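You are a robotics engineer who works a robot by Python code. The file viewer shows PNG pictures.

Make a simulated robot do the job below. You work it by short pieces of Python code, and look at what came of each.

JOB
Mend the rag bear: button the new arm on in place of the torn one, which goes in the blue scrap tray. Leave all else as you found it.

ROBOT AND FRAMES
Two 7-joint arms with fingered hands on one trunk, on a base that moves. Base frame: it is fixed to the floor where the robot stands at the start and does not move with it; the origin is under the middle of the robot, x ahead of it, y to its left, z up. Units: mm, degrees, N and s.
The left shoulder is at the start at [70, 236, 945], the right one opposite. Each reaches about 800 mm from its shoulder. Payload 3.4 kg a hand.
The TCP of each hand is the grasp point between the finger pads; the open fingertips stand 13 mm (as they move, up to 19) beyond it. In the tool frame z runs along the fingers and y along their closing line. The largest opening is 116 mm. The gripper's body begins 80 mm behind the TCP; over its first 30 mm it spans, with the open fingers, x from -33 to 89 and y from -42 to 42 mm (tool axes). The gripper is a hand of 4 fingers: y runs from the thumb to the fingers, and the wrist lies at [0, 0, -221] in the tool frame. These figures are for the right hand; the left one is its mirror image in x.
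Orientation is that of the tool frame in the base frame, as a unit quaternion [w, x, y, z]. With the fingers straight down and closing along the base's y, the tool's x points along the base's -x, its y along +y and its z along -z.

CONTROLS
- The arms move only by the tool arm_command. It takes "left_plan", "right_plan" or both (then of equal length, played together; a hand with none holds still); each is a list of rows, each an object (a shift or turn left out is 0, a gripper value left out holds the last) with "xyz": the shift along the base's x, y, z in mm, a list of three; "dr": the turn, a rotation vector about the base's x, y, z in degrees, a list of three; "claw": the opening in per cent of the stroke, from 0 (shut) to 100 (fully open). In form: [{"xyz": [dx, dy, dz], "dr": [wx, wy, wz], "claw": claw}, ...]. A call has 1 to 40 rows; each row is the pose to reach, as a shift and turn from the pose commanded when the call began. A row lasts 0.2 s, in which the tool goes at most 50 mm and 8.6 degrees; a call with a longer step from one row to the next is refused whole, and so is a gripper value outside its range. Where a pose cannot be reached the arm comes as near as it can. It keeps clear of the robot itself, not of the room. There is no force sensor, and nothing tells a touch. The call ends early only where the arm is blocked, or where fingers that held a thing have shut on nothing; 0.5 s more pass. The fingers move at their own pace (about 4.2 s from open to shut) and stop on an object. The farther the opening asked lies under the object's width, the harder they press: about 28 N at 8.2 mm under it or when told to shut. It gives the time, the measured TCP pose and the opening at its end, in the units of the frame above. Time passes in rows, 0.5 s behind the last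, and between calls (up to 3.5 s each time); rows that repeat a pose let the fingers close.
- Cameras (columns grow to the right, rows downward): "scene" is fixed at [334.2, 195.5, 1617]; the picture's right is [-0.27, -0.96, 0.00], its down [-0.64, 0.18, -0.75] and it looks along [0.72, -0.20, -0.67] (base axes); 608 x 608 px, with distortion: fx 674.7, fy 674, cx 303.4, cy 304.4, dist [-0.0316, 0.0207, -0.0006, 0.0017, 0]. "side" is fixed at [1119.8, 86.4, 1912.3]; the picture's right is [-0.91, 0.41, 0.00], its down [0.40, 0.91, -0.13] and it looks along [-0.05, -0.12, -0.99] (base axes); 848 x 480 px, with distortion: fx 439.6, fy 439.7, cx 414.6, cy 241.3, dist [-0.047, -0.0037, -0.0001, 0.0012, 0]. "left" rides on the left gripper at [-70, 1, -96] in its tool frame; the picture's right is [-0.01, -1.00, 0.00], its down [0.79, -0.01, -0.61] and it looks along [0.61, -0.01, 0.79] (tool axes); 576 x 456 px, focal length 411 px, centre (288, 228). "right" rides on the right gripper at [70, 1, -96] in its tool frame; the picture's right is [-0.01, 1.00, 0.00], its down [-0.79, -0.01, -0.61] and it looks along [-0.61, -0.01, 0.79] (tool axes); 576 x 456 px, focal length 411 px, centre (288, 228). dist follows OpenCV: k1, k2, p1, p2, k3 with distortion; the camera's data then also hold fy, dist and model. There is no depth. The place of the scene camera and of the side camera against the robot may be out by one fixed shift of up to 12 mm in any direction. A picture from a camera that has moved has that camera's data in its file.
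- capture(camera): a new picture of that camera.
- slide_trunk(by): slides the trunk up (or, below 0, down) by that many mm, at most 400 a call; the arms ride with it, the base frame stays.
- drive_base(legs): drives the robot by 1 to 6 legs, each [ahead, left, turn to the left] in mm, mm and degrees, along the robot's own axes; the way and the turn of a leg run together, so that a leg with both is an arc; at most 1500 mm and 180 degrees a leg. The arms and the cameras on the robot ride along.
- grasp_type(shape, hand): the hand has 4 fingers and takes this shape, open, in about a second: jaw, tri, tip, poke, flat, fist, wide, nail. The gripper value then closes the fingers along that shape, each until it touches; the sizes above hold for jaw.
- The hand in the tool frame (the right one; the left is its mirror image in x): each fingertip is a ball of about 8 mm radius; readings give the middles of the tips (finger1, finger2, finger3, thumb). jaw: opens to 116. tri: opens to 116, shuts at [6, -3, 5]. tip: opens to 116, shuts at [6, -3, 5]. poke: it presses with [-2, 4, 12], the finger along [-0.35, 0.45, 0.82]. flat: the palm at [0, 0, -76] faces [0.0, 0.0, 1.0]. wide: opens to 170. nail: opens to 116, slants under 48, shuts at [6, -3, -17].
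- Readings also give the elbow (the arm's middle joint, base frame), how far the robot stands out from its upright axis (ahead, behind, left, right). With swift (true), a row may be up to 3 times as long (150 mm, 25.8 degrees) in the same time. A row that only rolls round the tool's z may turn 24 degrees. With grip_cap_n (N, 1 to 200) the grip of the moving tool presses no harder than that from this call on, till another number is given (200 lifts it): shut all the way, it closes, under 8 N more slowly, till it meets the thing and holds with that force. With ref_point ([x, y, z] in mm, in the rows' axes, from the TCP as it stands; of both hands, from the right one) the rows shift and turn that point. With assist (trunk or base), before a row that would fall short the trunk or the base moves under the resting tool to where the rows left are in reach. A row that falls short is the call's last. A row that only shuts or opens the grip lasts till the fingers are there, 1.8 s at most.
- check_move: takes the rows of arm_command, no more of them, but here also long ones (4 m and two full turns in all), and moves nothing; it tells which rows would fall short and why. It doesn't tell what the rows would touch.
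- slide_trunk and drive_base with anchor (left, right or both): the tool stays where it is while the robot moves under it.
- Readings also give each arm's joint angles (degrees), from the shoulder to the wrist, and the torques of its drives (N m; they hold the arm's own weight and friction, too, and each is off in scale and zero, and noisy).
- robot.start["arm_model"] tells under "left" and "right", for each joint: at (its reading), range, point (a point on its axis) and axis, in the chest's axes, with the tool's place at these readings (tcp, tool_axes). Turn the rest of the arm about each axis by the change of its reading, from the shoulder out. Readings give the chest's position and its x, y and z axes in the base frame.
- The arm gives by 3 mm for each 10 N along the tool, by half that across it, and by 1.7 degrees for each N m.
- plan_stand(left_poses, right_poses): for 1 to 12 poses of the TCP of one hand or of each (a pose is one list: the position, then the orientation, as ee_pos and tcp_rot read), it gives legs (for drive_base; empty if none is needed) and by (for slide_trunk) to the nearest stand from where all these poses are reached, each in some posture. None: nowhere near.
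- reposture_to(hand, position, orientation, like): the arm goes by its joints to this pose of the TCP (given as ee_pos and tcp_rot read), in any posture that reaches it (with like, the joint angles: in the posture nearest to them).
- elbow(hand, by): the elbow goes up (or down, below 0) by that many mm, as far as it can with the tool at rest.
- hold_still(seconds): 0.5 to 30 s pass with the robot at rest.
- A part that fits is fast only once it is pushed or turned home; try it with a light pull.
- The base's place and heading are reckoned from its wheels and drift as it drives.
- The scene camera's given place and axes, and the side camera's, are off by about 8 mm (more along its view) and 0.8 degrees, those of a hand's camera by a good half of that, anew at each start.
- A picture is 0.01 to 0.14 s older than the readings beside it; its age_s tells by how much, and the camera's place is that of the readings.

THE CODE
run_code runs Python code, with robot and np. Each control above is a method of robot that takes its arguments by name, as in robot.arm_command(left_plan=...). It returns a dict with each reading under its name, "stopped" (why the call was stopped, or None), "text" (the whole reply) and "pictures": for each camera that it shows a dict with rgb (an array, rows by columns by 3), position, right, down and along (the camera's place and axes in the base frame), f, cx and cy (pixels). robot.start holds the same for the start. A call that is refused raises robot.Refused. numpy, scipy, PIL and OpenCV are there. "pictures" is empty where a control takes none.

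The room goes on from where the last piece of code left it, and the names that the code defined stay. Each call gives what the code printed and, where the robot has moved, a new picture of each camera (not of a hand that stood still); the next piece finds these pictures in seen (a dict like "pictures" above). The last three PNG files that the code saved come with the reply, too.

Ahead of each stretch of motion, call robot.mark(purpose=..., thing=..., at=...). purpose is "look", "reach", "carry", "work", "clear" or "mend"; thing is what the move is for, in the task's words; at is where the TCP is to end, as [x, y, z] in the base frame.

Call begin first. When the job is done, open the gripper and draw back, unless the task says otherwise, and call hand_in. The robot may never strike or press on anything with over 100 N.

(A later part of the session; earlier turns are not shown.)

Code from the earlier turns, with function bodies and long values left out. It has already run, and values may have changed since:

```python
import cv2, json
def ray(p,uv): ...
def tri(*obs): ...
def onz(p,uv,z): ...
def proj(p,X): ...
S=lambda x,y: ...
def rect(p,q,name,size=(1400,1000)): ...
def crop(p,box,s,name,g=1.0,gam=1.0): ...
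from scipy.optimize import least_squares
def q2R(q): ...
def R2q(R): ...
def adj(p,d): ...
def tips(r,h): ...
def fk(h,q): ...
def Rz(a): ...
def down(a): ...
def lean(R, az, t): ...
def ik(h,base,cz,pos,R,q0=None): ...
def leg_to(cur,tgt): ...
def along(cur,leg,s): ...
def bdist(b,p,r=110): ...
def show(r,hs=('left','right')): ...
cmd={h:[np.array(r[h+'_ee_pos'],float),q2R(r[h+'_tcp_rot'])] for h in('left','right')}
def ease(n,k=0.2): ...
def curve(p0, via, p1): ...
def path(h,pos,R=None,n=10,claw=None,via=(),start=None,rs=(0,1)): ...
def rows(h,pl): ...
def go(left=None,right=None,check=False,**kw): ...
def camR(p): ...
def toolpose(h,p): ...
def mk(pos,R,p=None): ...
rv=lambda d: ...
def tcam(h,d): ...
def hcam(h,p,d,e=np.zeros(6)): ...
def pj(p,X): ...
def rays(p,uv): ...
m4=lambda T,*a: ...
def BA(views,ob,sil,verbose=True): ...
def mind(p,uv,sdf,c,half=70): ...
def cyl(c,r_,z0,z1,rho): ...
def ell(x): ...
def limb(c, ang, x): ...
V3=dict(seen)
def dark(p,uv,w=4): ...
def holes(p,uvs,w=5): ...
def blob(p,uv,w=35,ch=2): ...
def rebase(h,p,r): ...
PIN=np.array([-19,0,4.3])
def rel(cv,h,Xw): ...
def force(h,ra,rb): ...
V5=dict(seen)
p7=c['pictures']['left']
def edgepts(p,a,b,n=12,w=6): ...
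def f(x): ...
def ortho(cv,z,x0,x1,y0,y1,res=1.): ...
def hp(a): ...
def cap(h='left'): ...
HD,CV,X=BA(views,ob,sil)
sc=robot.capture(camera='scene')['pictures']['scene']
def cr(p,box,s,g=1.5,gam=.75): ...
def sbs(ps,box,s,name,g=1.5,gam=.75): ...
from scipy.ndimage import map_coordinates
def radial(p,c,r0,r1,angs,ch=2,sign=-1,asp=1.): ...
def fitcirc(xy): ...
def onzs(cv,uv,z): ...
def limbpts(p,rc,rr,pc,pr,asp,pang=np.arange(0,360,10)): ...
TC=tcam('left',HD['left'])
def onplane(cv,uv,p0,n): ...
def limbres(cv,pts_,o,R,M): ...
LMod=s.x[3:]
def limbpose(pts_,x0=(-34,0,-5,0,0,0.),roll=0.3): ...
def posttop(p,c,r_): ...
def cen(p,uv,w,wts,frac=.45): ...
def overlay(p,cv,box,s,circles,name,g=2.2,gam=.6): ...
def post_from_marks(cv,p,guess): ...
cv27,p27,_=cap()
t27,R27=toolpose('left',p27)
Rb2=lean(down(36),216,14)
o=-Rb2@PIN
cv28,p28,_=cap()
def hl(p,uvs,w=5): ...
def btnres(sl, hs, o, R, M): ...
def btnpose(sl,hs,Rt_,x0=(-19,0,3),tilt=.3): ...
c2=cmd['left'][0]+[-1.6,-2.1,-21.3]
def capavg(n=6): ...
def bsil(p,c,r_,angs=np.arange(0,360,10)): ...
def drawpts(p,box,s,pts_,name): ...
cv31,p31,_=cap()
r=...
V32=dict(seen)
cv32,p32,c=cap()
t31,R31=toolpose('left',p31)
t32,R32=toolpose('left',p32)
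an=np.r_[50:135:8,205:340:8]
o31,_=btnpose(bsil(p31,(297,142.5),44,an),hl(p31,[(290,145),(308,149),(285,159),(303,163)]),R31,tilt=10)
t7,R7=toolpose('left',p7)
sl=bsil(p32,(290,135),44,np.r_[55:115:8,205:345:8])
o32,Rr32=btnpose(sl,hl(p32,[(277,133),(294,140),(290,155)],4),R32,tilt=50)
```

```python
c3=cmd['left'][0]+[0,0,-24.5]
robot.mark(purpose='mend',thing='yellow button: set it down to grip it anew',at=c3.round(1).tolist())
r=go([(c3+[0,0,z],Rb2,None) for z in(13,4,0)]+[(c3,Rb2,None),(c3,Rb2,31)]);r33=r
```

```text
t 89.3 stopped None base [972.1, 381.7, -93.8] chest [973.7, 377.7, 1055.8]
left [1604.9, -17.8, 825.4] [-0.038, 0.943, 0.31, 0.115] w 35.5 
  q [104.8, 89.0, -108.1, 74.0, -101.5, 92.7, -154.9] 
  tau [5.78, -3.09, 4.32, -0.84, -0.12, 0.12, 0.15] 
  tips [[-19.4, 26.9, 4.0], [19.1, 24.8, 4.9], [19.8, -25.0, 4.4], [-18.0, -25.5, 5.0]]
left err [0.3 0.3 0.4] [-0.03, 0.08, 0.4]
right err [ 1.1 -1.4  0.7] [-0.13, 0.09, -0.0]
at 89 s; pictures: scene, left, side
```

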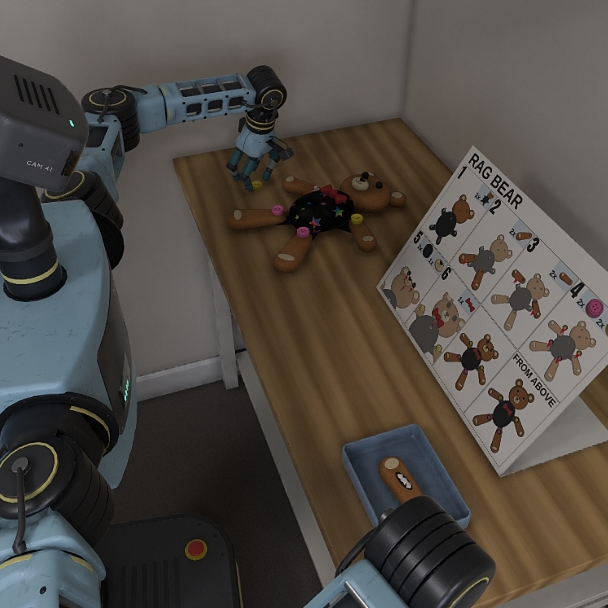

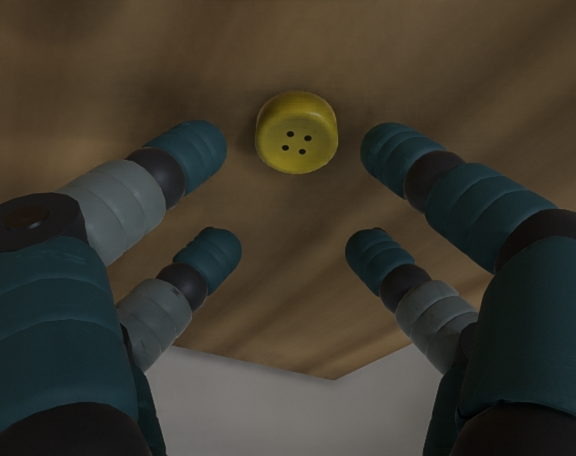

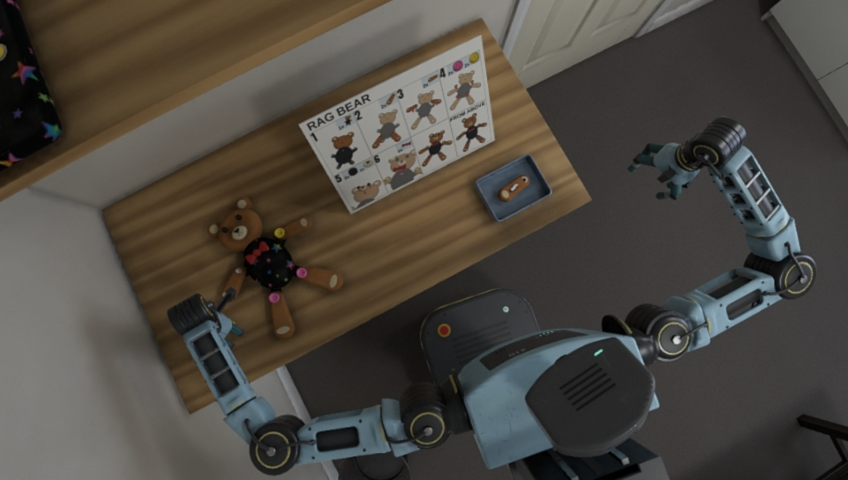

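```python
cv33,p33=capavg(3);t33,R33=toolpose('left',p33)
ob_,_=btnpose(bsil(p33,(297,132),43),hl(p33,[(290,134),(308,138),(285,148),(302,151)]),R33,(-19,0,10));b3=t33+R33@ob_;print(b3,t33,cmd['left'][0])
Rb3=lean(down(36),216,9);NP=np.array([-19,0,4.3])
c4=np.r_[b3[:2],821.]-Rb3@NP+(cmd['left'][0]-t33)*.6
robot.mark(purpose='mend',thing='yellow button: grip it anew with the nails',at=(c4-[0,0,25]).round(1).tolist())
r=go(path('left',c4,Rb3,2))
r=robot.grasp_type(shape='nail',hand='left');show(r,('left',))
r=go([(c4,Rb3,30)]*2);r34=r
```

```text
btn in tool [-17.91, -0.35, 10.01, 0.08, 0.08] 0.38 from pinch (world) [1.74, 1.72, -5.28]
[1591.9  -25.5  809.8] [1604.1  -16.9  823.8] [1604.6  -18.1  825. ]
t 90.2 stopped None base [972.1, 381.7, -93.8] chest [973.7, 377.8, 1055.8]
left [1606.4, -16.3, 828.4] [-0.025, 0.947, 0.311, 0.076] w 35.5 
  q [105.5, 90.7, -106.8, 72.7, -98.3, 92.1, -157.9] 
  tau [5.9, -3.47, 4.47, -0.84, -0.06, -0.07, 0.11] 
  tips [[-19.4, 26.6, 4.7], [19.1, 25.6, 5.0], [18.4, -26.6, 5.0], [-18.0, -25.5, 5.0]]
left err [-0.4 -0.7 -0.5] [0.11, -0.14, 0.36]
right err [ 1.1 -1.3  0.7] [-0.13, 0.09, -0.0]
t 91.1 stopped None base [972.1, 381.7, -93.8] chest [973.7, 377.7, 1055.8]
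left [1608.0, -15.1, 826.9] [-0.025, 0.947, 0.311, 0.075] w 115.5 
  q [105.5, 90.7, -106.7, 72.6, -98.3, 92.1, -158.0] 
  tau [5.45, -4.13, 4.32, -0.67, -0.13, 0.07, 0.12] 
  tips [[-18.7, 64.4, 4.9], [19.3, 64.9, 4.9], [19.3, -64.2, 4.7], [-17.7, -65.7, 5.0]]
t 93.3 stopped None base [972.1, 381.7, -93.8] chest [973.7, 377.7, 1055.8]
left [1607.9, -15.2, 826.9] [-0.025, 0.947, 0.311, 0.075] w 34.5 
  q [105.5, 90.7, -106.7, 72.6, -98.3, 92.1, -158.0] 
  tau [5.48, -3.22, 4.04, -0.51, -0.03, 0.04, 0.12] 
  tips [[-19.5, 25.8, -17.4], [19.1, 24.9, -17.3], [19.2, -25.1, -17.2], [-19.6, -24.9, -16.7]]
left err [ 1.1  0.4 -2. ] [0.07, -0.03, 0.36]
right err [ 1.1 -1.3  0.6] [-0.13, 0.09, -0.0]
at 93 s; pictures: scene, left, side
```

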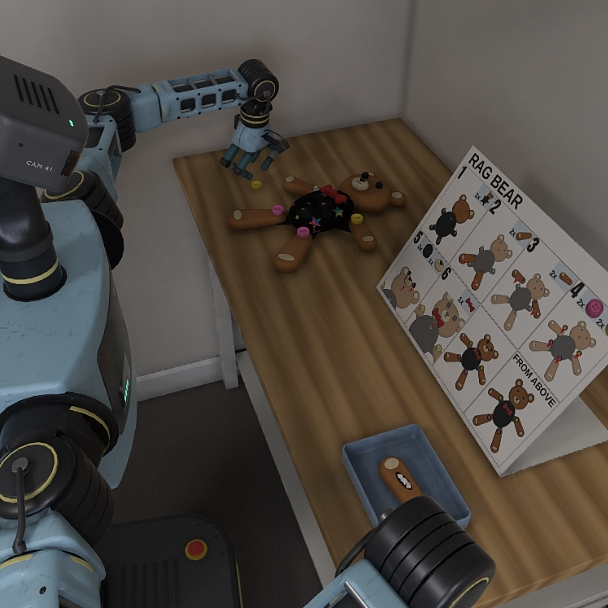

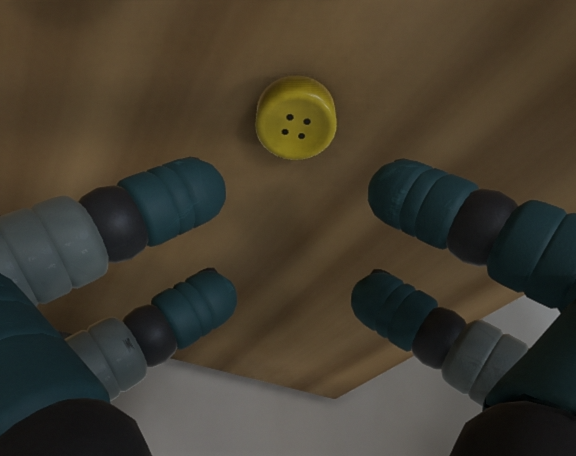

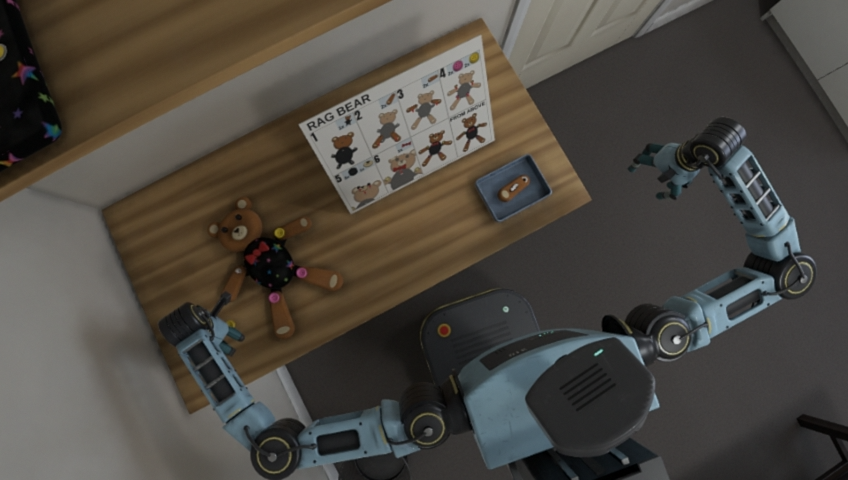

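```python
cv34,p34=capavg(5);t34,R34=toolpose('left',p34)
D=crop(p34,(70,140,520,370),4,'a.png',2.2,.7)
ob_,_=btnpose(bsil(p34,(296,117),42),hl(p34,[(290,117),(307,121),(285,132),(301,136)]),R34,(-19,0,14));b4=t34+R34@ob_;print(b4,t34,cmd['left'][0])
sc3=dict(sc);sc3['rgb']=np.mean([np.asarray(robot.capture(camera='scene')['pictures']['scene']['rgb'],float) for _ in range(5)],0);crop(sc3,(205,115,315,205),12,'b.png',1.8,.7)
for uv in[(113,223),(482,226)]: print(onplane(TC,np.array([uv]),np.array([-19,0,0.]),np.array([1,0,0.])))
for uv in[(155,177),(436,179)]: print('jaw',onplane(TC,np.array([uv]),np.array([-19,0,0.]),np.array([1,0,0.])))
crop(V3['right'],(30,40,130,170),10,'c.png',2,.7)
```

```text
btn in tool [-20.43, -0.2, 15.54, 0.01, -0.22] 1.34 from pinch (world) [0.17, 0.36, -11.33]
[1592.9  -25.3  810. ] [1607.3  -14.9  828.6] [1606.8  -15.6  828.9]
[[-19.   38.5 -30.4]]
[[-19.  -38.7 -30.5]]
jaw [[-19.   34.6 -11.6]]
jaw [[-19.  -34.4 -11.6]]
at 93 s; pictures: a.png, b.png, c.png
```

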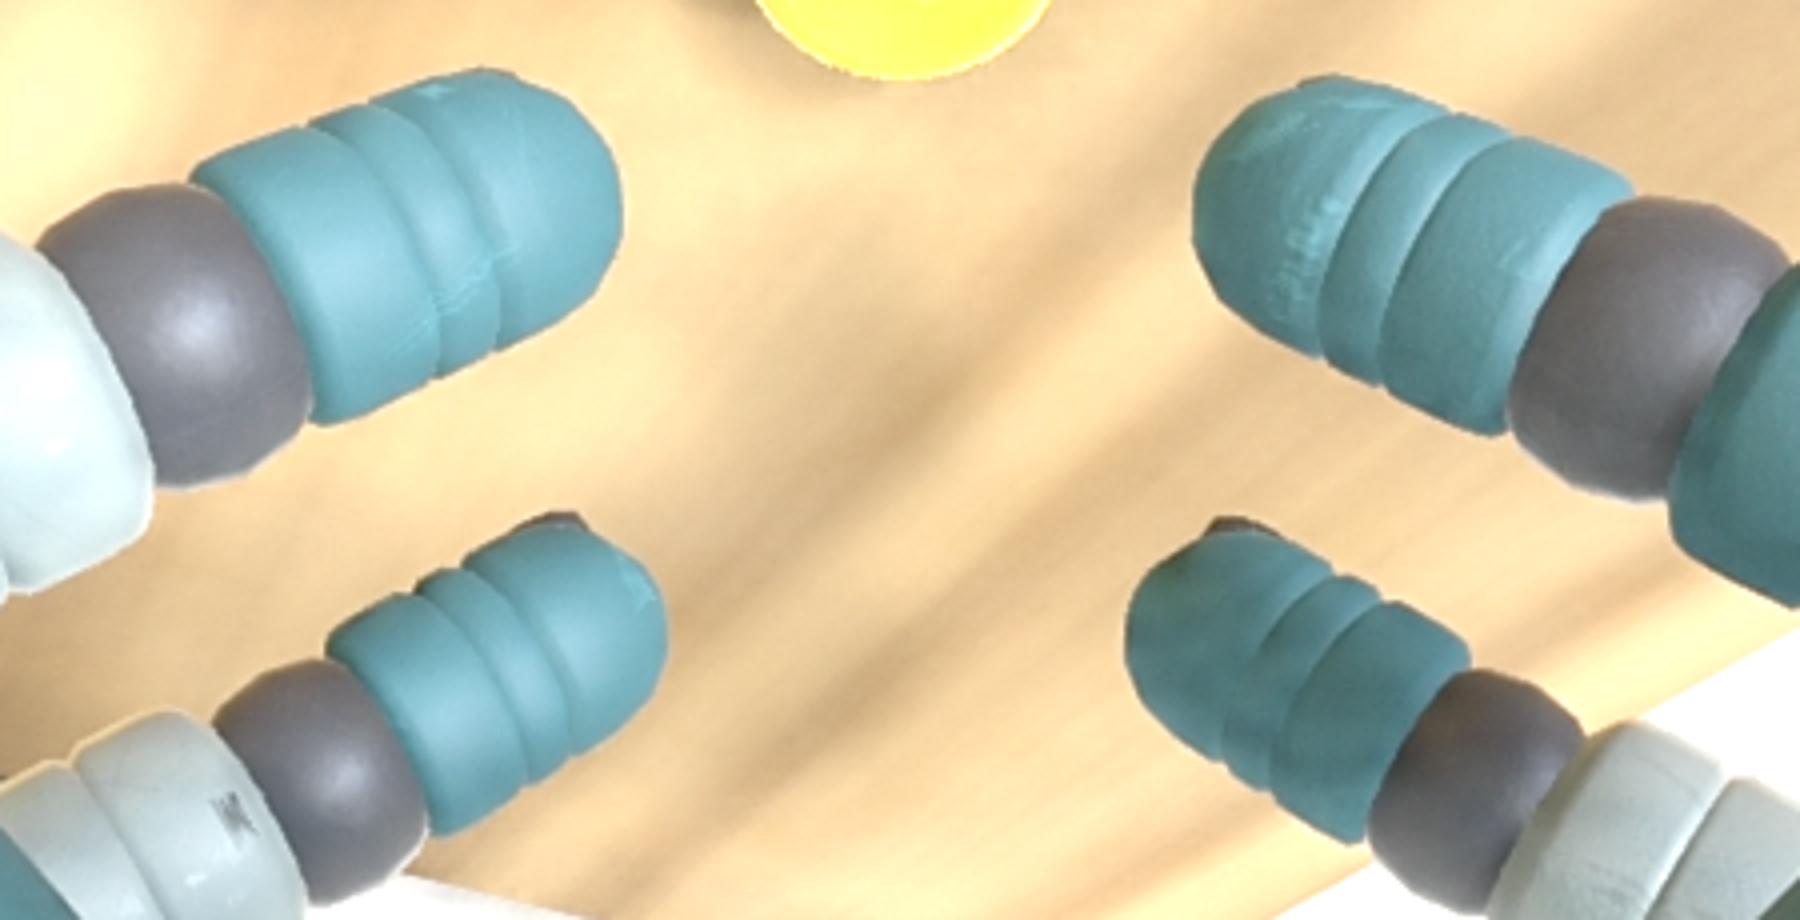

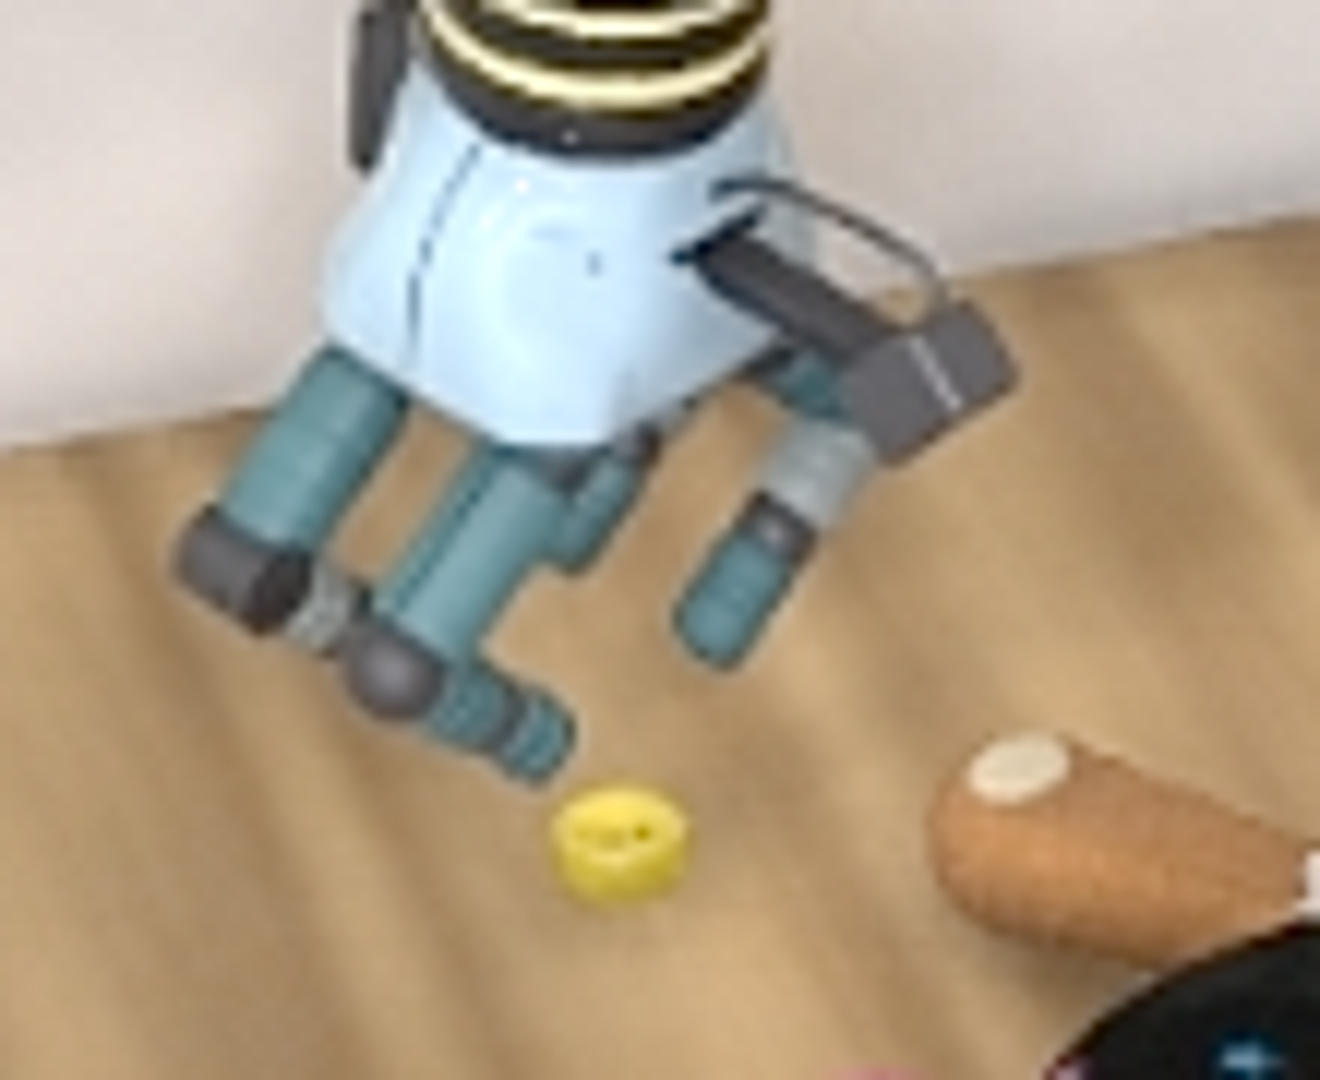

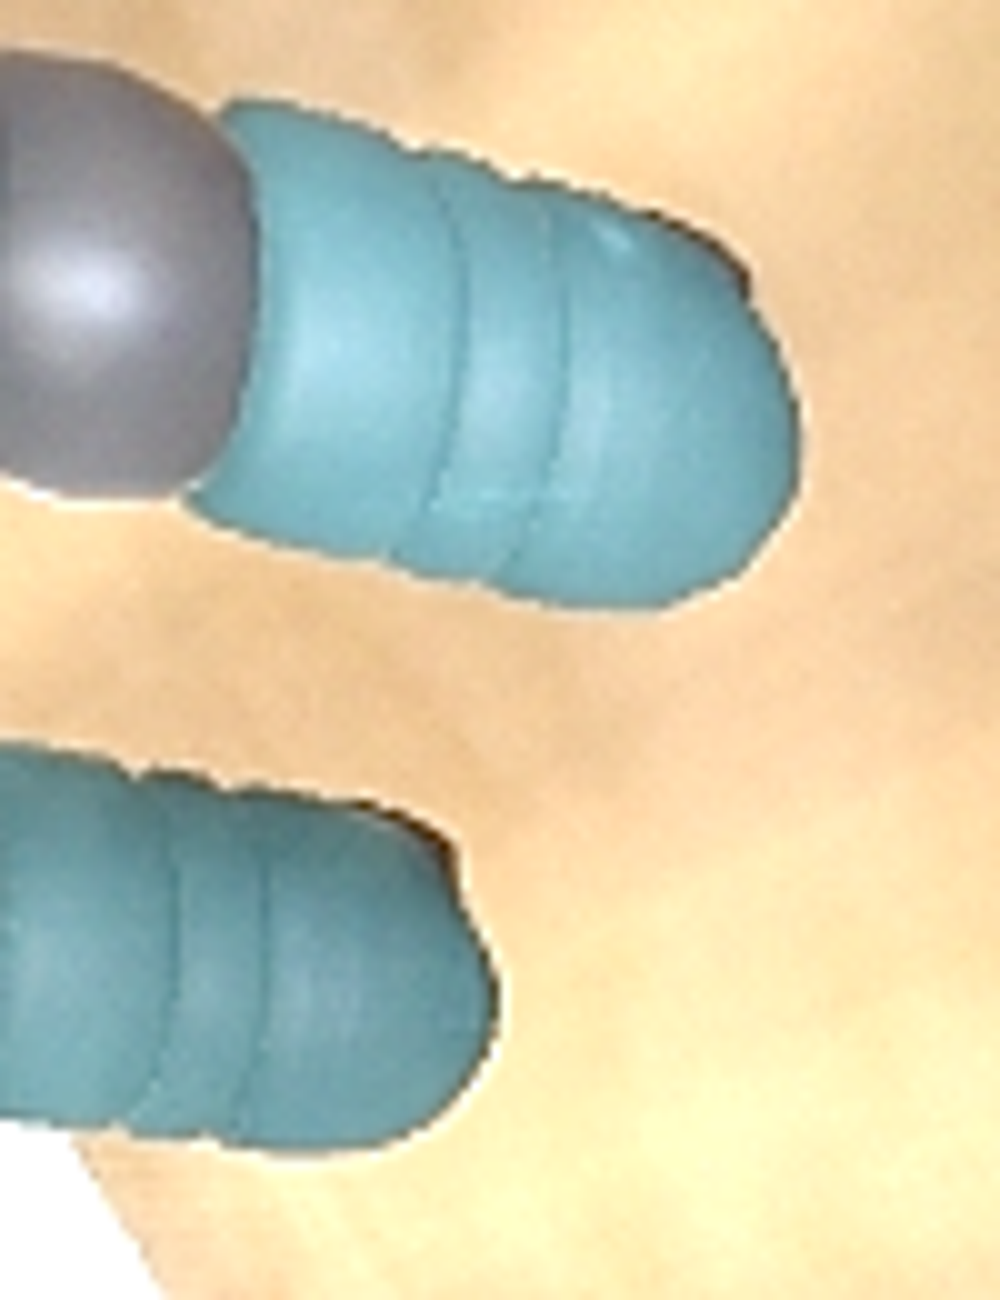

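```python
PIN=np.array([-19,0,-17.2])
d=np.r_[b4[:2],808.5]-(t34+R34@PIN);print(d)
c5=cmd['left'][0]+d
robot.mark(purpose='mend',thing='yellow button: grip it anew with the nails',at=c5.round(1).tolist())
r=go(path('left',c5+[0,0,4],Rb3,4,via=[c5+[0,0,20]])+[(c5+[0,0,1.5],Rb3,None),(c5,Rb3,None)]);r35=r;print(force('left',r34,r))
cv35,p35=capavg(3);t35,R35=toolpose('left',p35);print(t35+R35@PIN,pj(cv35,b4))
```

```text
[  2.9   2.3 -34.1]
t 94.8 stopped None base [972.1, 381.7, -93.8] chest [973.4, 377.9, 1055.8]
left [1609.8, -14.2, 796.4] [-0.025, 0.947, 0.311, 0.075] w 34.5 
  q [101.6, 90.2, -109.1, 71.5, -96.1, 86.1, -158.0] 
  tau [4.74, -3.0, 3.46, -1.44, -0.08, -0.08, 0.13] 
  tips [[-19.5, 25.8, -17.4], [19.1, 24.9, -17.3], [19.2, -25.1, -17.2], [-19.6, -24.9, -16.7]]
left err [ 0.1 -0.9  1.6] [0.07, -0.03, 0.36]
right err [ 0.8 -1.2  0.6] [-0.13, 0.09, -0.0]
[-1.2  0.1  2.3]
[1593.4  -26.4  810.6] [301.2 189.5]
at 95 s; pictures: scene, left, side
```

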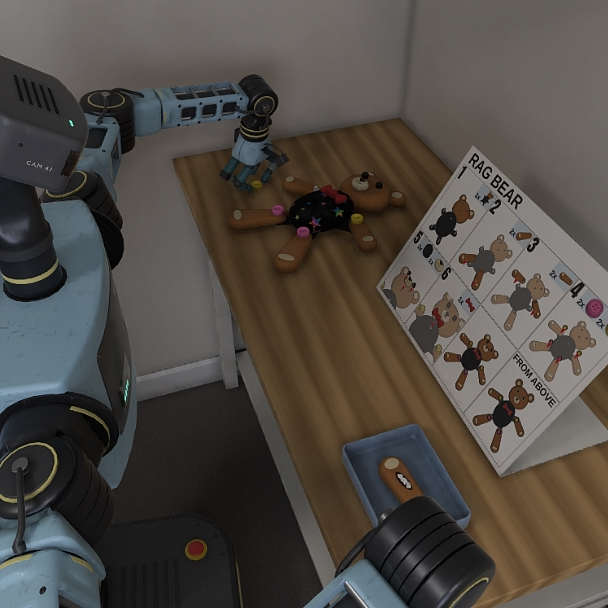

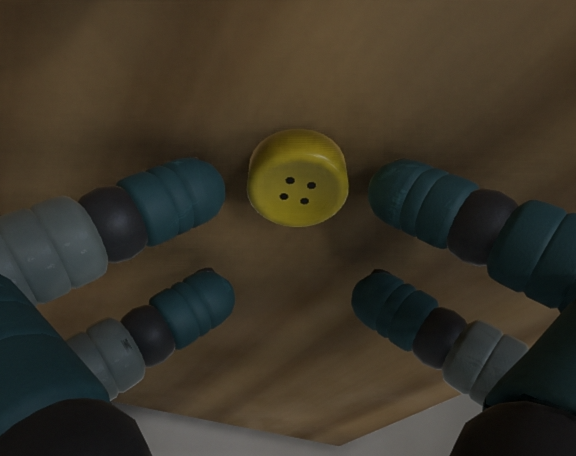

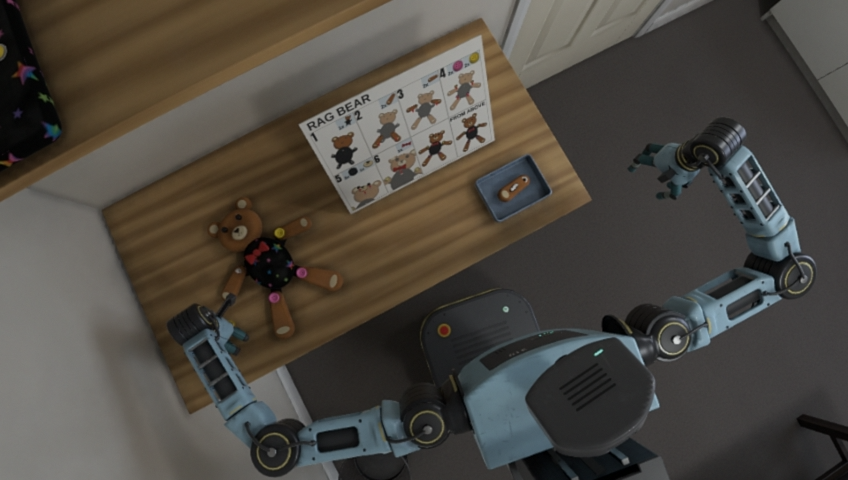

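```python
cv35,p35=capavg(4);t35,R35=toolpose('left',p35)
ob_,_=btnpose(bsil(p35,(298,177.5),50),hl(p35,[(290,180),(311,185),(284,197),(304,201)],6),R35,(-19,0,-17));print(t35+R35@PIN,t35+R35@ob_)
for c_,an in(((194,190),np.arange(-80,70,10)),((400,193),np.arange(110,260,10)),((210,296),np.arange(-50,60,10)),((378,298),np.arange(120,230,10))):
    print(np.round((radial(p35,c_,20,38,an,ch=(-1,0,1))-radial(p34,c_,20,38,an,ch=(-1,0,1))).mean(0),2).tolist())
```

```text
btn in tool [-18.69, -0.21, -16.8, 0.12, 0.12] 0.35 from pinch (world) [0.17, 0.39, -0.34]
[1593.4  -26.4  810.6] [1593.6  -26.   810.3]
[-0.32, -0.05]
[0.15, -0.06]
[-1.66, -0.09]
[0.34, -0.06]
at 95 s; pictures: none, as the robot has not moved
```

```python
c6=cmd['left'][0]+[0,0.3,-3.2]
r=go([(c6,Rb3,None)]*2+[(c6,Rb3,0)]*2,grip_cap_n=5);r36=r;print(force('left',r34,r))
```

```text
t 97.3 stopped None base [972.1, 381.7, -93.8] chest [973.1, 378.1, 1055.8]
left [1610.3, -13.6, 794.4] [-0.024, 0.947, 0.312, 0.073] w 14.4 
  q [101.3, 90.4, -109.2, 71.5, -95.9, 85.7, -158.0] 
  tau [4.1, -1.68, 2.7, -0.68, -0.06, 0.06, 0.15] 
  tips [[-19.7, 17.4, -19.1], [18.6, 6.9, -19.5], [18.8, -6.3, -17.4], [-19.3, -17.8, -19.6]]
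left err [ 0.6 -0.6  2.8] [-0.11, 0.15, 0.47]
right err [ 2.1 -1.4  0.6] [-0.13, 0.09, -0.0]
[-0.9 -0.8  4.6]
at 97 s; pictures: scene, left, side
```

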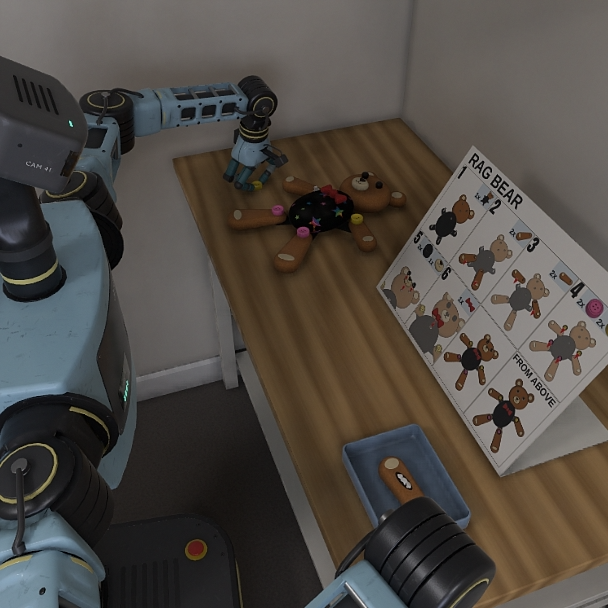

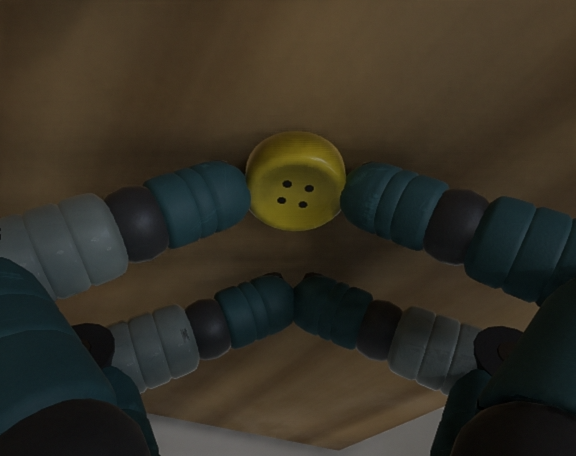

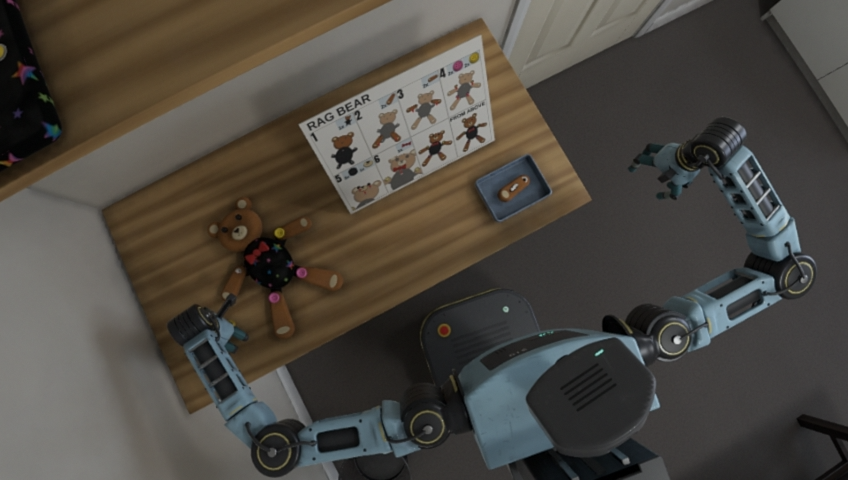

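```python
HU=[(287,184),(309,188),(281,200),(302,205)];an=np.r_[48:135:7,208:335:7]
def inhand(n=3,tilt=10):
    global HU
    cv,p=capavg(n);t,R=toolpose('left',p);hs=hl(p,HU,6);HU=[tuple(x) for x in hs];m=hs.mean(0)
    o_,R_=btnpose(bsil(p,(m[0]+.5,m[1]-13.5),50.5,an),hs,R,(-19,0,-18),tilt);print(' holes',np.round(m,1),'world',t+R@o_);return cv,p,t,R,o_,R_
inhand()
robot.mark(purpose='carry',thing='yellow button onto the post',at=[1538,-128,816])
r=go([(c6+[0,0,z],Rb3,None) for z in(5,12)]);r37=r
I37=inhand()
```

```text
btn in tool [-19.13, 0.36, -19.01, 0.42, 0.16] 0.39 from pinch (world) [-0.12, -0.53, 1.76]
 holes [294.8 193.9] world [1593.5  -25.5  809.2]
t 98.3 stopped None base [972.1, 381.7, -93.8] chest [973.7, 377.7, 1055.8]
left [1610.5, -13.1, 803.4] [-0.025, 0.947, 0.312, 0.076] w 13.1 
  q [102.0, 90.6, -107.9, 71.7, -96.8, 87.6, -158.2] 
  tau [5.07, -3.05, 3.85, -1.02, -0.01, 0.07, 0.12] 
  tips [[-18.9, 19.1, -17.7], [19.2, 7.0, -18.0], [18.8, -6.3, -17.4], [-18.8, -18.6, -18.7]]
left err [ 0.8 -0.1 -0.2] [0.1, -0.14, 0.47]
right err [1.5 0.6 0.5] [-0.13, 0.09, -0.0]
btn in tool [-19.14, 0.74, -17.92, 0.43, 0.29] 0.43 from pinch (world) [0.24, -0.75, 0.69]
 holes [293.1 191.3] world [1593.8  -26.2  818.2]
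at 98 s; pictures: scene, left, side
```

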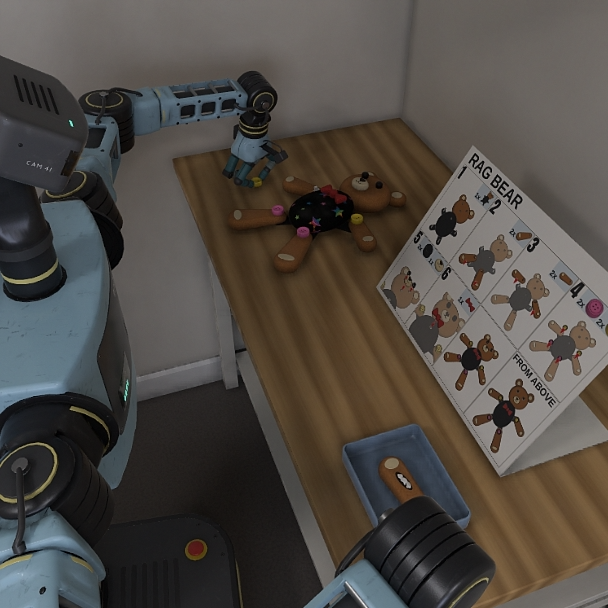

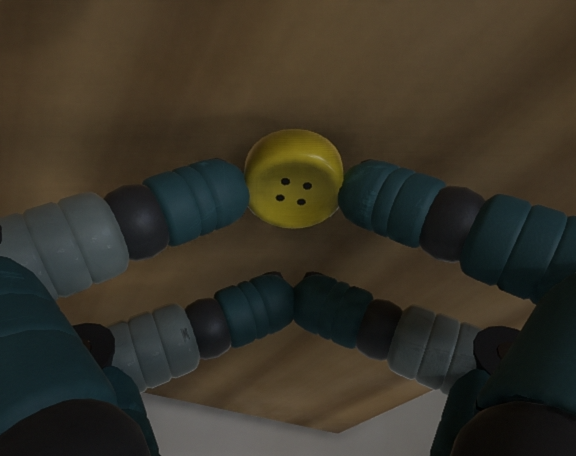

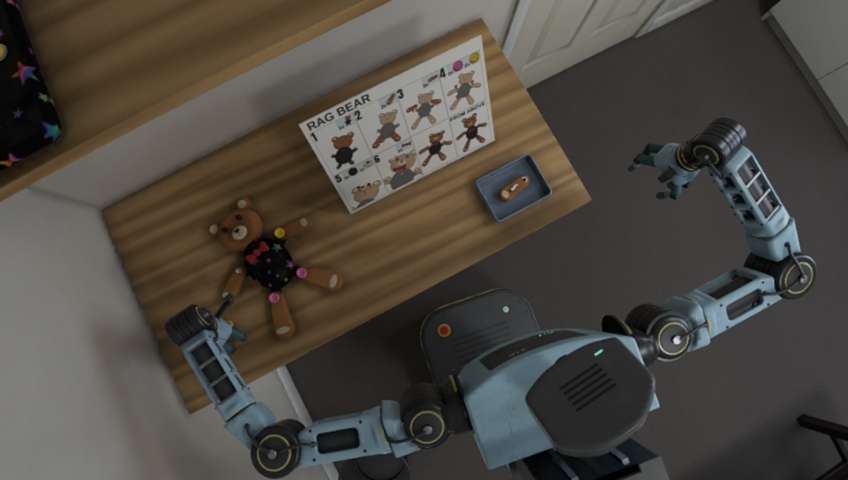

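```python
_,_,t,R,o_,_=I37
pq=fitcirc(onzs(cv28,posttop(p28,(294,77),11),827.8)[:,:2])[0];print('post',pq)
tgt=np.array([1521.5,-140,858.])+4*down(36)[:,0]
lp=cmd['left'][0];c7=lp+tgt-(t+R@o_)
pL=[(lp+[0,0,8],Rb3,None)];pL+=path('left',c7,Rb3,10,via=[lp+[0,0,50],c7+[12,14,6]],start=pL[-1][:2]);print(np.array([p[0]-lp+t+R@o_ for p in pL]))
r=go(pL);r38=r
```

```text
post [1520.2 -139.2    3.3]
[[1593.8  -26.2  826.2]
 [1593.   -27.5  834.3]
 [1588.   -36.   845.9]
 [1580.5  -48.7  853.2]
 [1572.3  -62.4  857.5]
 [1563.9  -76.3  860.1]
 [1555.4  -90.4  861.4]
 [1546.8 -104.4  861.8]
 [1538.  -118.4  861.2]
 [1529.5 -131.2  859.7]
 [1524.7 -137.6  858. ]]
t 101.1 stopped None base [972.1, 381.7, -93.8] chest [971.8, 377.5, 1057.0]
left [1539.8, -123.1, 842.7] [-0.024, 0.948, 0.309, 0.074] w 13.2 
  q [102.0, 68.3, -107.3, 57.0, -90.9, 91.2, -152.3] 
  tau [10.42, -2.57, 3.79, -1.58, -0.13, -0.08, 0.14] 
  tips [[-18.9, 19.1, -17.7], [19.2, 7.0, -18.0], [18.8, -6.3, -17.4], [-18.8, -18.6, -18.7]]
left err [-0.9  1.3 -0.7] [-0.06, 0.05, 0.11]
right err [1.3 0.7 0.4] [-0.13, 0.09, -0.0]
at 101 s; pictures: scene, left, side
```

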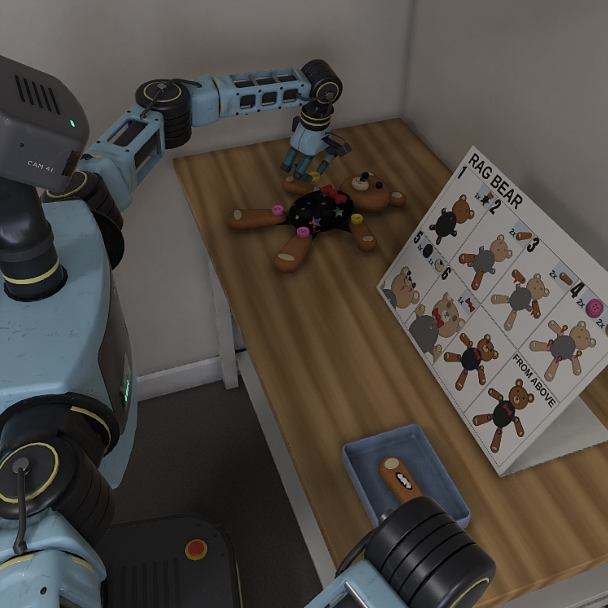

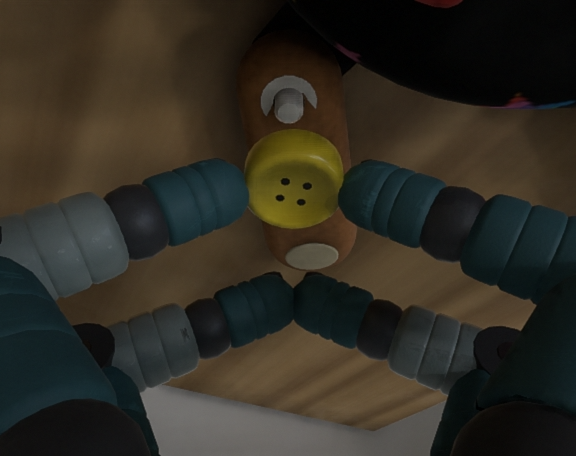

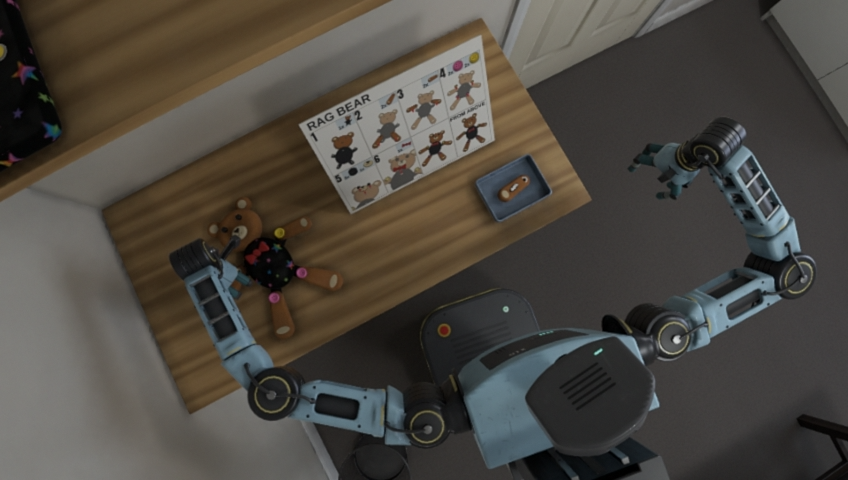

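```python
cv38,p38,t38,R38,oB,RB=inhand(6)
def limbworld(p,t,R,guess,yaw=44.,pitch=None,rang=np.arange(175,366,6),pang=np.arange(0,360,10)):
    cv=hcam('left',p,HD['left']);Rw=down(yaw);a=np.asarray(p['rgb'],np.float32)
    def search(P0,P1,ch):
        im=cv2.GaussianBlur(a@np.float32(ch),(0,0),.7);out=[]
        for u0,u1 in zip(pj(cv,P0),pj(cv,P1)):
            s_=np.linspace(0,1,160);L_=u0+s_[:,None]*(u1-u0);g=-np.gradient(map_coordinates(im,[L_[:,1],L_[:,0]],order=3));k=g.argmax()
            w=np.clip(g-.5*g[k],0,None)*(np.abs(s_-s_[k])*np.linalg.norm(u1-u0)<2);out.append(w@L_/w.sum())
        return np.array(out)
    x=np.r_[guess,0,0,yaw]
    for m in(2.5,1.2):
        Rw=down(x[5])@rv([x[3],x[4],0]);e=np.c_[np.sin(np.radians(rang)),-np.cos(np.radians(rang)),0*rang]@Rw.T
        ring=search(x[:3]+e*(LMod[0]-m),x[:3]+e*(LMod[0]+m),(0,0,1))
        pc=x[:3]+Rw@[LMod[1],0,-3.4];e=np.c_[np.cos(np.radians(pang))*LMod[2],np.sin(np.radians(pang))*LMod[3],0*pang]@Rw.T
        paw=search(pc+e*(1-m/5),pc+e*(1+m/9),(-.5,.3,1))
        f=lambda x:np.r_[limbres(cv,(ring,paw),x[:3],down(x[5])@rv([x[3],x[4],0]),LMod),x[3]/.3,0 if pitch is None else (x[4]-pitch)/.02]
        s=least_squares(f,x,loss='soft_l1');x=s.x
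    print('limb world',np.round(x,2).tolist(),round(s.fun.std(),2));return x
x27=limbworld(p27,t27,R27,[1521.2,-139.7,823.4]);x28=limbworld(p28,*toolpose('left',p28),[1520.4,-139.3,823.4])
x38=limbworld(p38,t38,R38,onz(cv38,(289,101),823.4))
for nm,cv,p,x,c,r_ in(('27',cv27,p27,x27,(294,122),13.2),('28',cv28,p28,x28,(294,77),11),('38',cv38,p38,x38,(289,112),10.8)):
    pt=posttop(p,c,r_)
    for h in(4.5,5.5,6.5): print(nm,h,np.round(fitcirc(onzs(cv,pt,x[2]+h)[:,:2])[0]-[x[0],x[1],0],2).tolist())
bb=t38+R38@(oB+RB@[0,0,-8.3]);print('button bottom',bb,'ring-bottom',x38[:3]-bb)
A=crop(p38,(245,60,335,140),14,'a.png',2,.7)
```

```text
btn in tool [-19.18, 0.77, -18.04, 0.56, 0.29] 0.4 from pinch (world) [0.2, -0.8, 0.81]
 holes [293.  191.5] world [1523.  -135.6  856.9]
limb world [1521.16, -139.73, 823.46, 0.17, 0.31, 45.04] 1.02
limb world [1520.16, -139.64, 822.68, -0.37, 0.34, 44.77] 0.86
limb world [1521.32, -138.29, 821.93, -0.16, 0.12, 44.57] 1.0
27 4.5 [0.52, 0.27, 3.19]
27 5.5 [0.22, -0.04, 3.16]
27 6.5 [-0.08, -0.36, 3.12]
28 4.5 [0.16, 0.56, 3.29]
28 5.5 [-0.06, 0.32, 3.26]
28 6.5 [-0.27, 0.09, 3.23]
38 4.5 [0.58, 0.66, 3.27]
38 5.5 [0.09, 0.3, 3.24]
38 6.5 [-0.4, -0.06, 3.2]
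button bottom [1523.  -135.5  848.6] ring-bottom [ -1.7  -2.8 -26.7]
at 101 s; pictures: a.png
```

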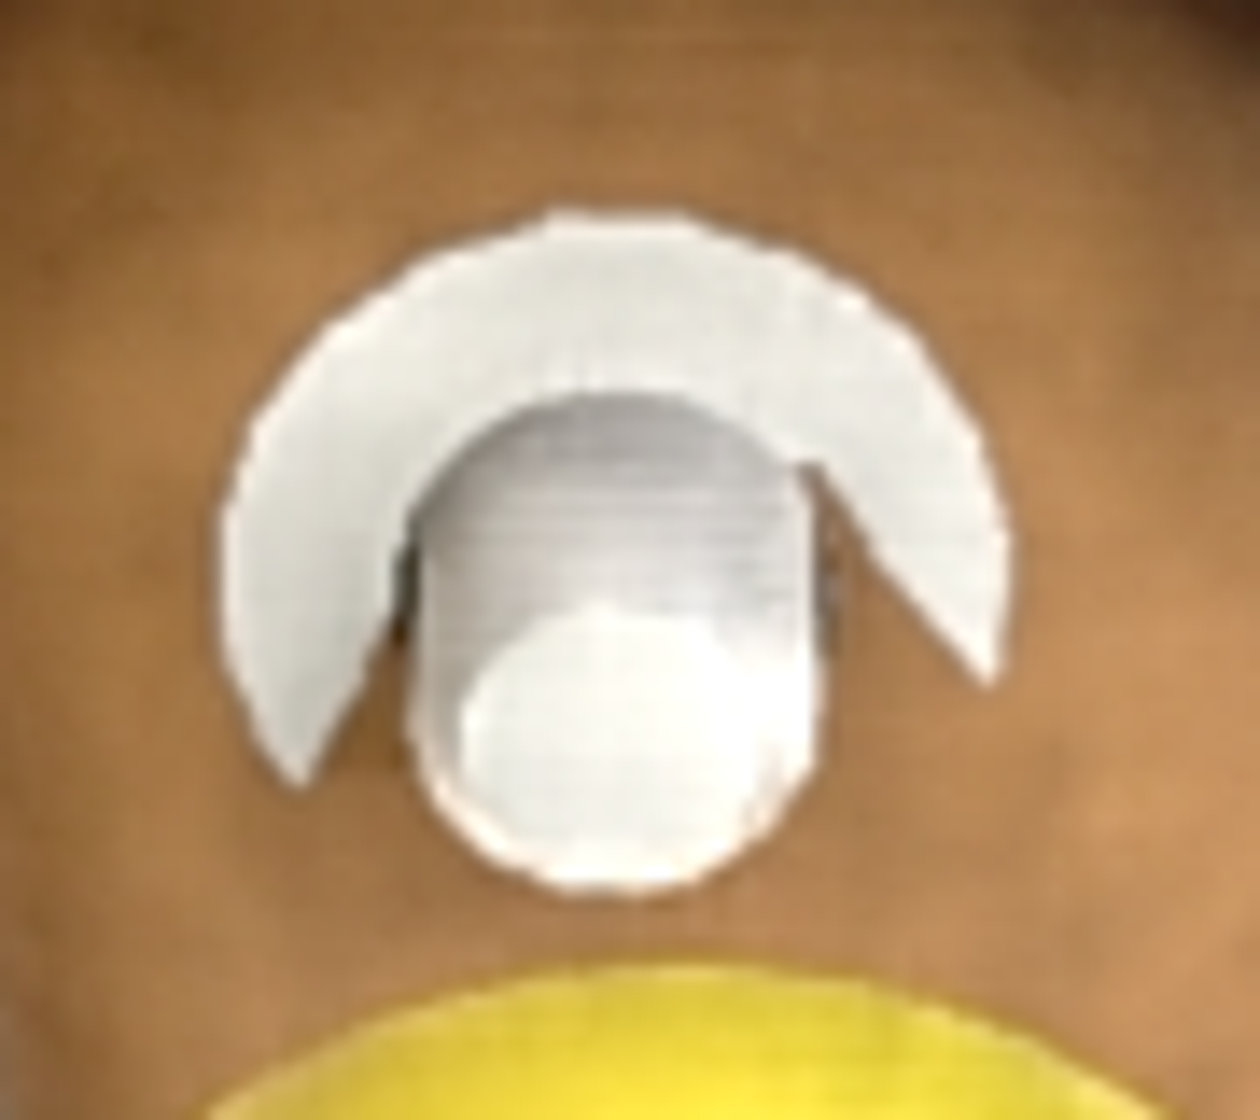

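```python
c8=cmd['left'][0]+[-2.05,-2.9,-17]
r=go(path('left',c8,Rb3,5,via=[c8+[0,0,10]]));r39=r
```

```text
t 102.5 stopped None base [972.1, 381.7, -93.8] chest [971.8, 377.6, 1057.0]
left [1538.8, -128.9, 826.3] [-0.023, 0.948, 0.308, 0.074] w 13.2 
  q [99.6, 67.3, -107.4, 55.7, -90.1, 88.9, -152.4] 
  tau [9.72, -2.25, 3.48, -1.72, 0.02, -0.07, 0.12] 
  tips [[-18.9, 19.1, -17.7], [19.2, 7.0, -18.0], [18.8, -6.3, -17.4], [-18.8, -18.6, -18.7]]
left err [ 0.2 -1.6 -0.1] [-0.16, 0.02, -0.01]
right err [1.3 0.7 0.4] [-0.13, 0.09, -0.0]
at 103 s; pictures: scene, left, side
```

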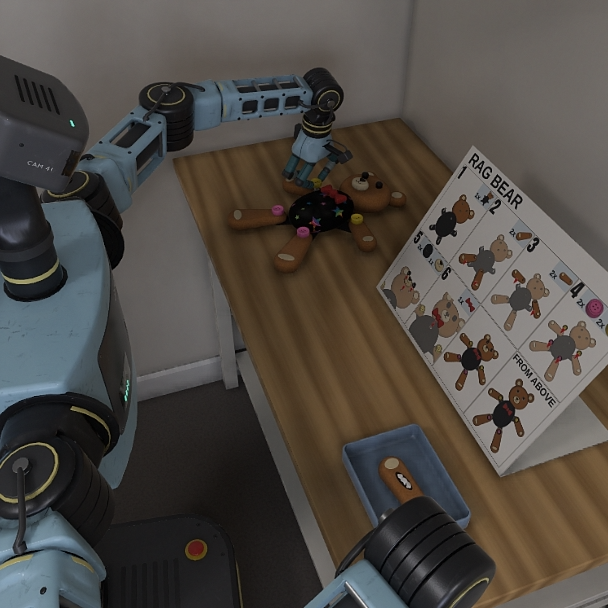

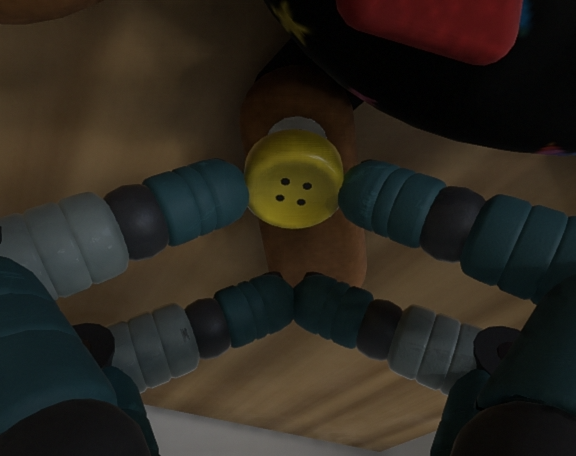

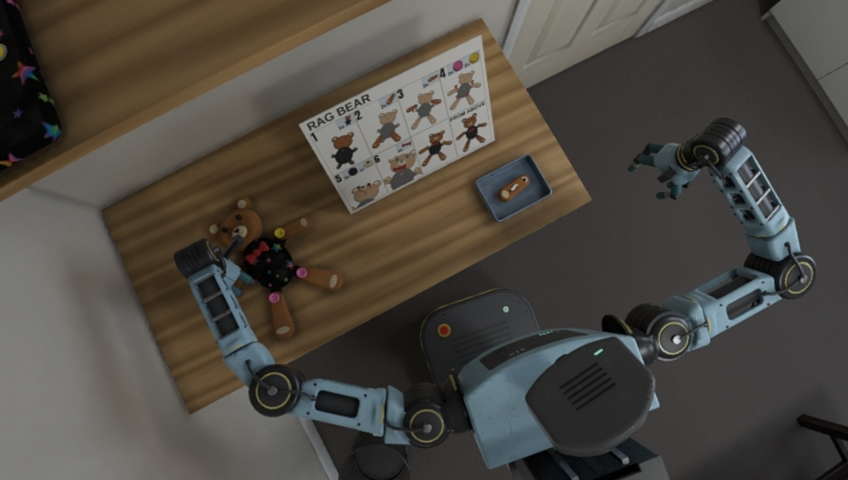

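```python
cv39,p39,t39,R39,oB,RB=inhand(6)
x39=limbworld(p39,t39,R39,x38[:3],yaw=44.6,pitch=.2,rang=np.arange(235,325,5),pang=np.r_[100:265:8])
def sc_(cv,x): return cv['position']+(x[:3]-cv['position'])*.991
bb=t39+R39@(oB+RB@[0,0,-8.3]);print('button bottom',bb,'ring-bottom',sc_(cv39,x39)-bb)
overlay(p39,cv39,(200,40,400,320),4,[(x39[:3],LMod[0],(255,0,0))],'a.png',2,.7)
```

```text
btn in tool [-19.38, 0.77, -18.35, 0.73, 0.16] 4.9 from pinch (world) [0.01, -0.95, 1.08]
 holes [293.  191.5] world [1521.7 -140.2  841.3]
limb world [1521.1, -139.38, 821.97, 0.68, 0.2, 46.75] 7.84
button bottom [1521.6 -140.1  833. ] ring-bottom [ -1.    0.3 -10.2]
at 103 s; pictures: a.png
```

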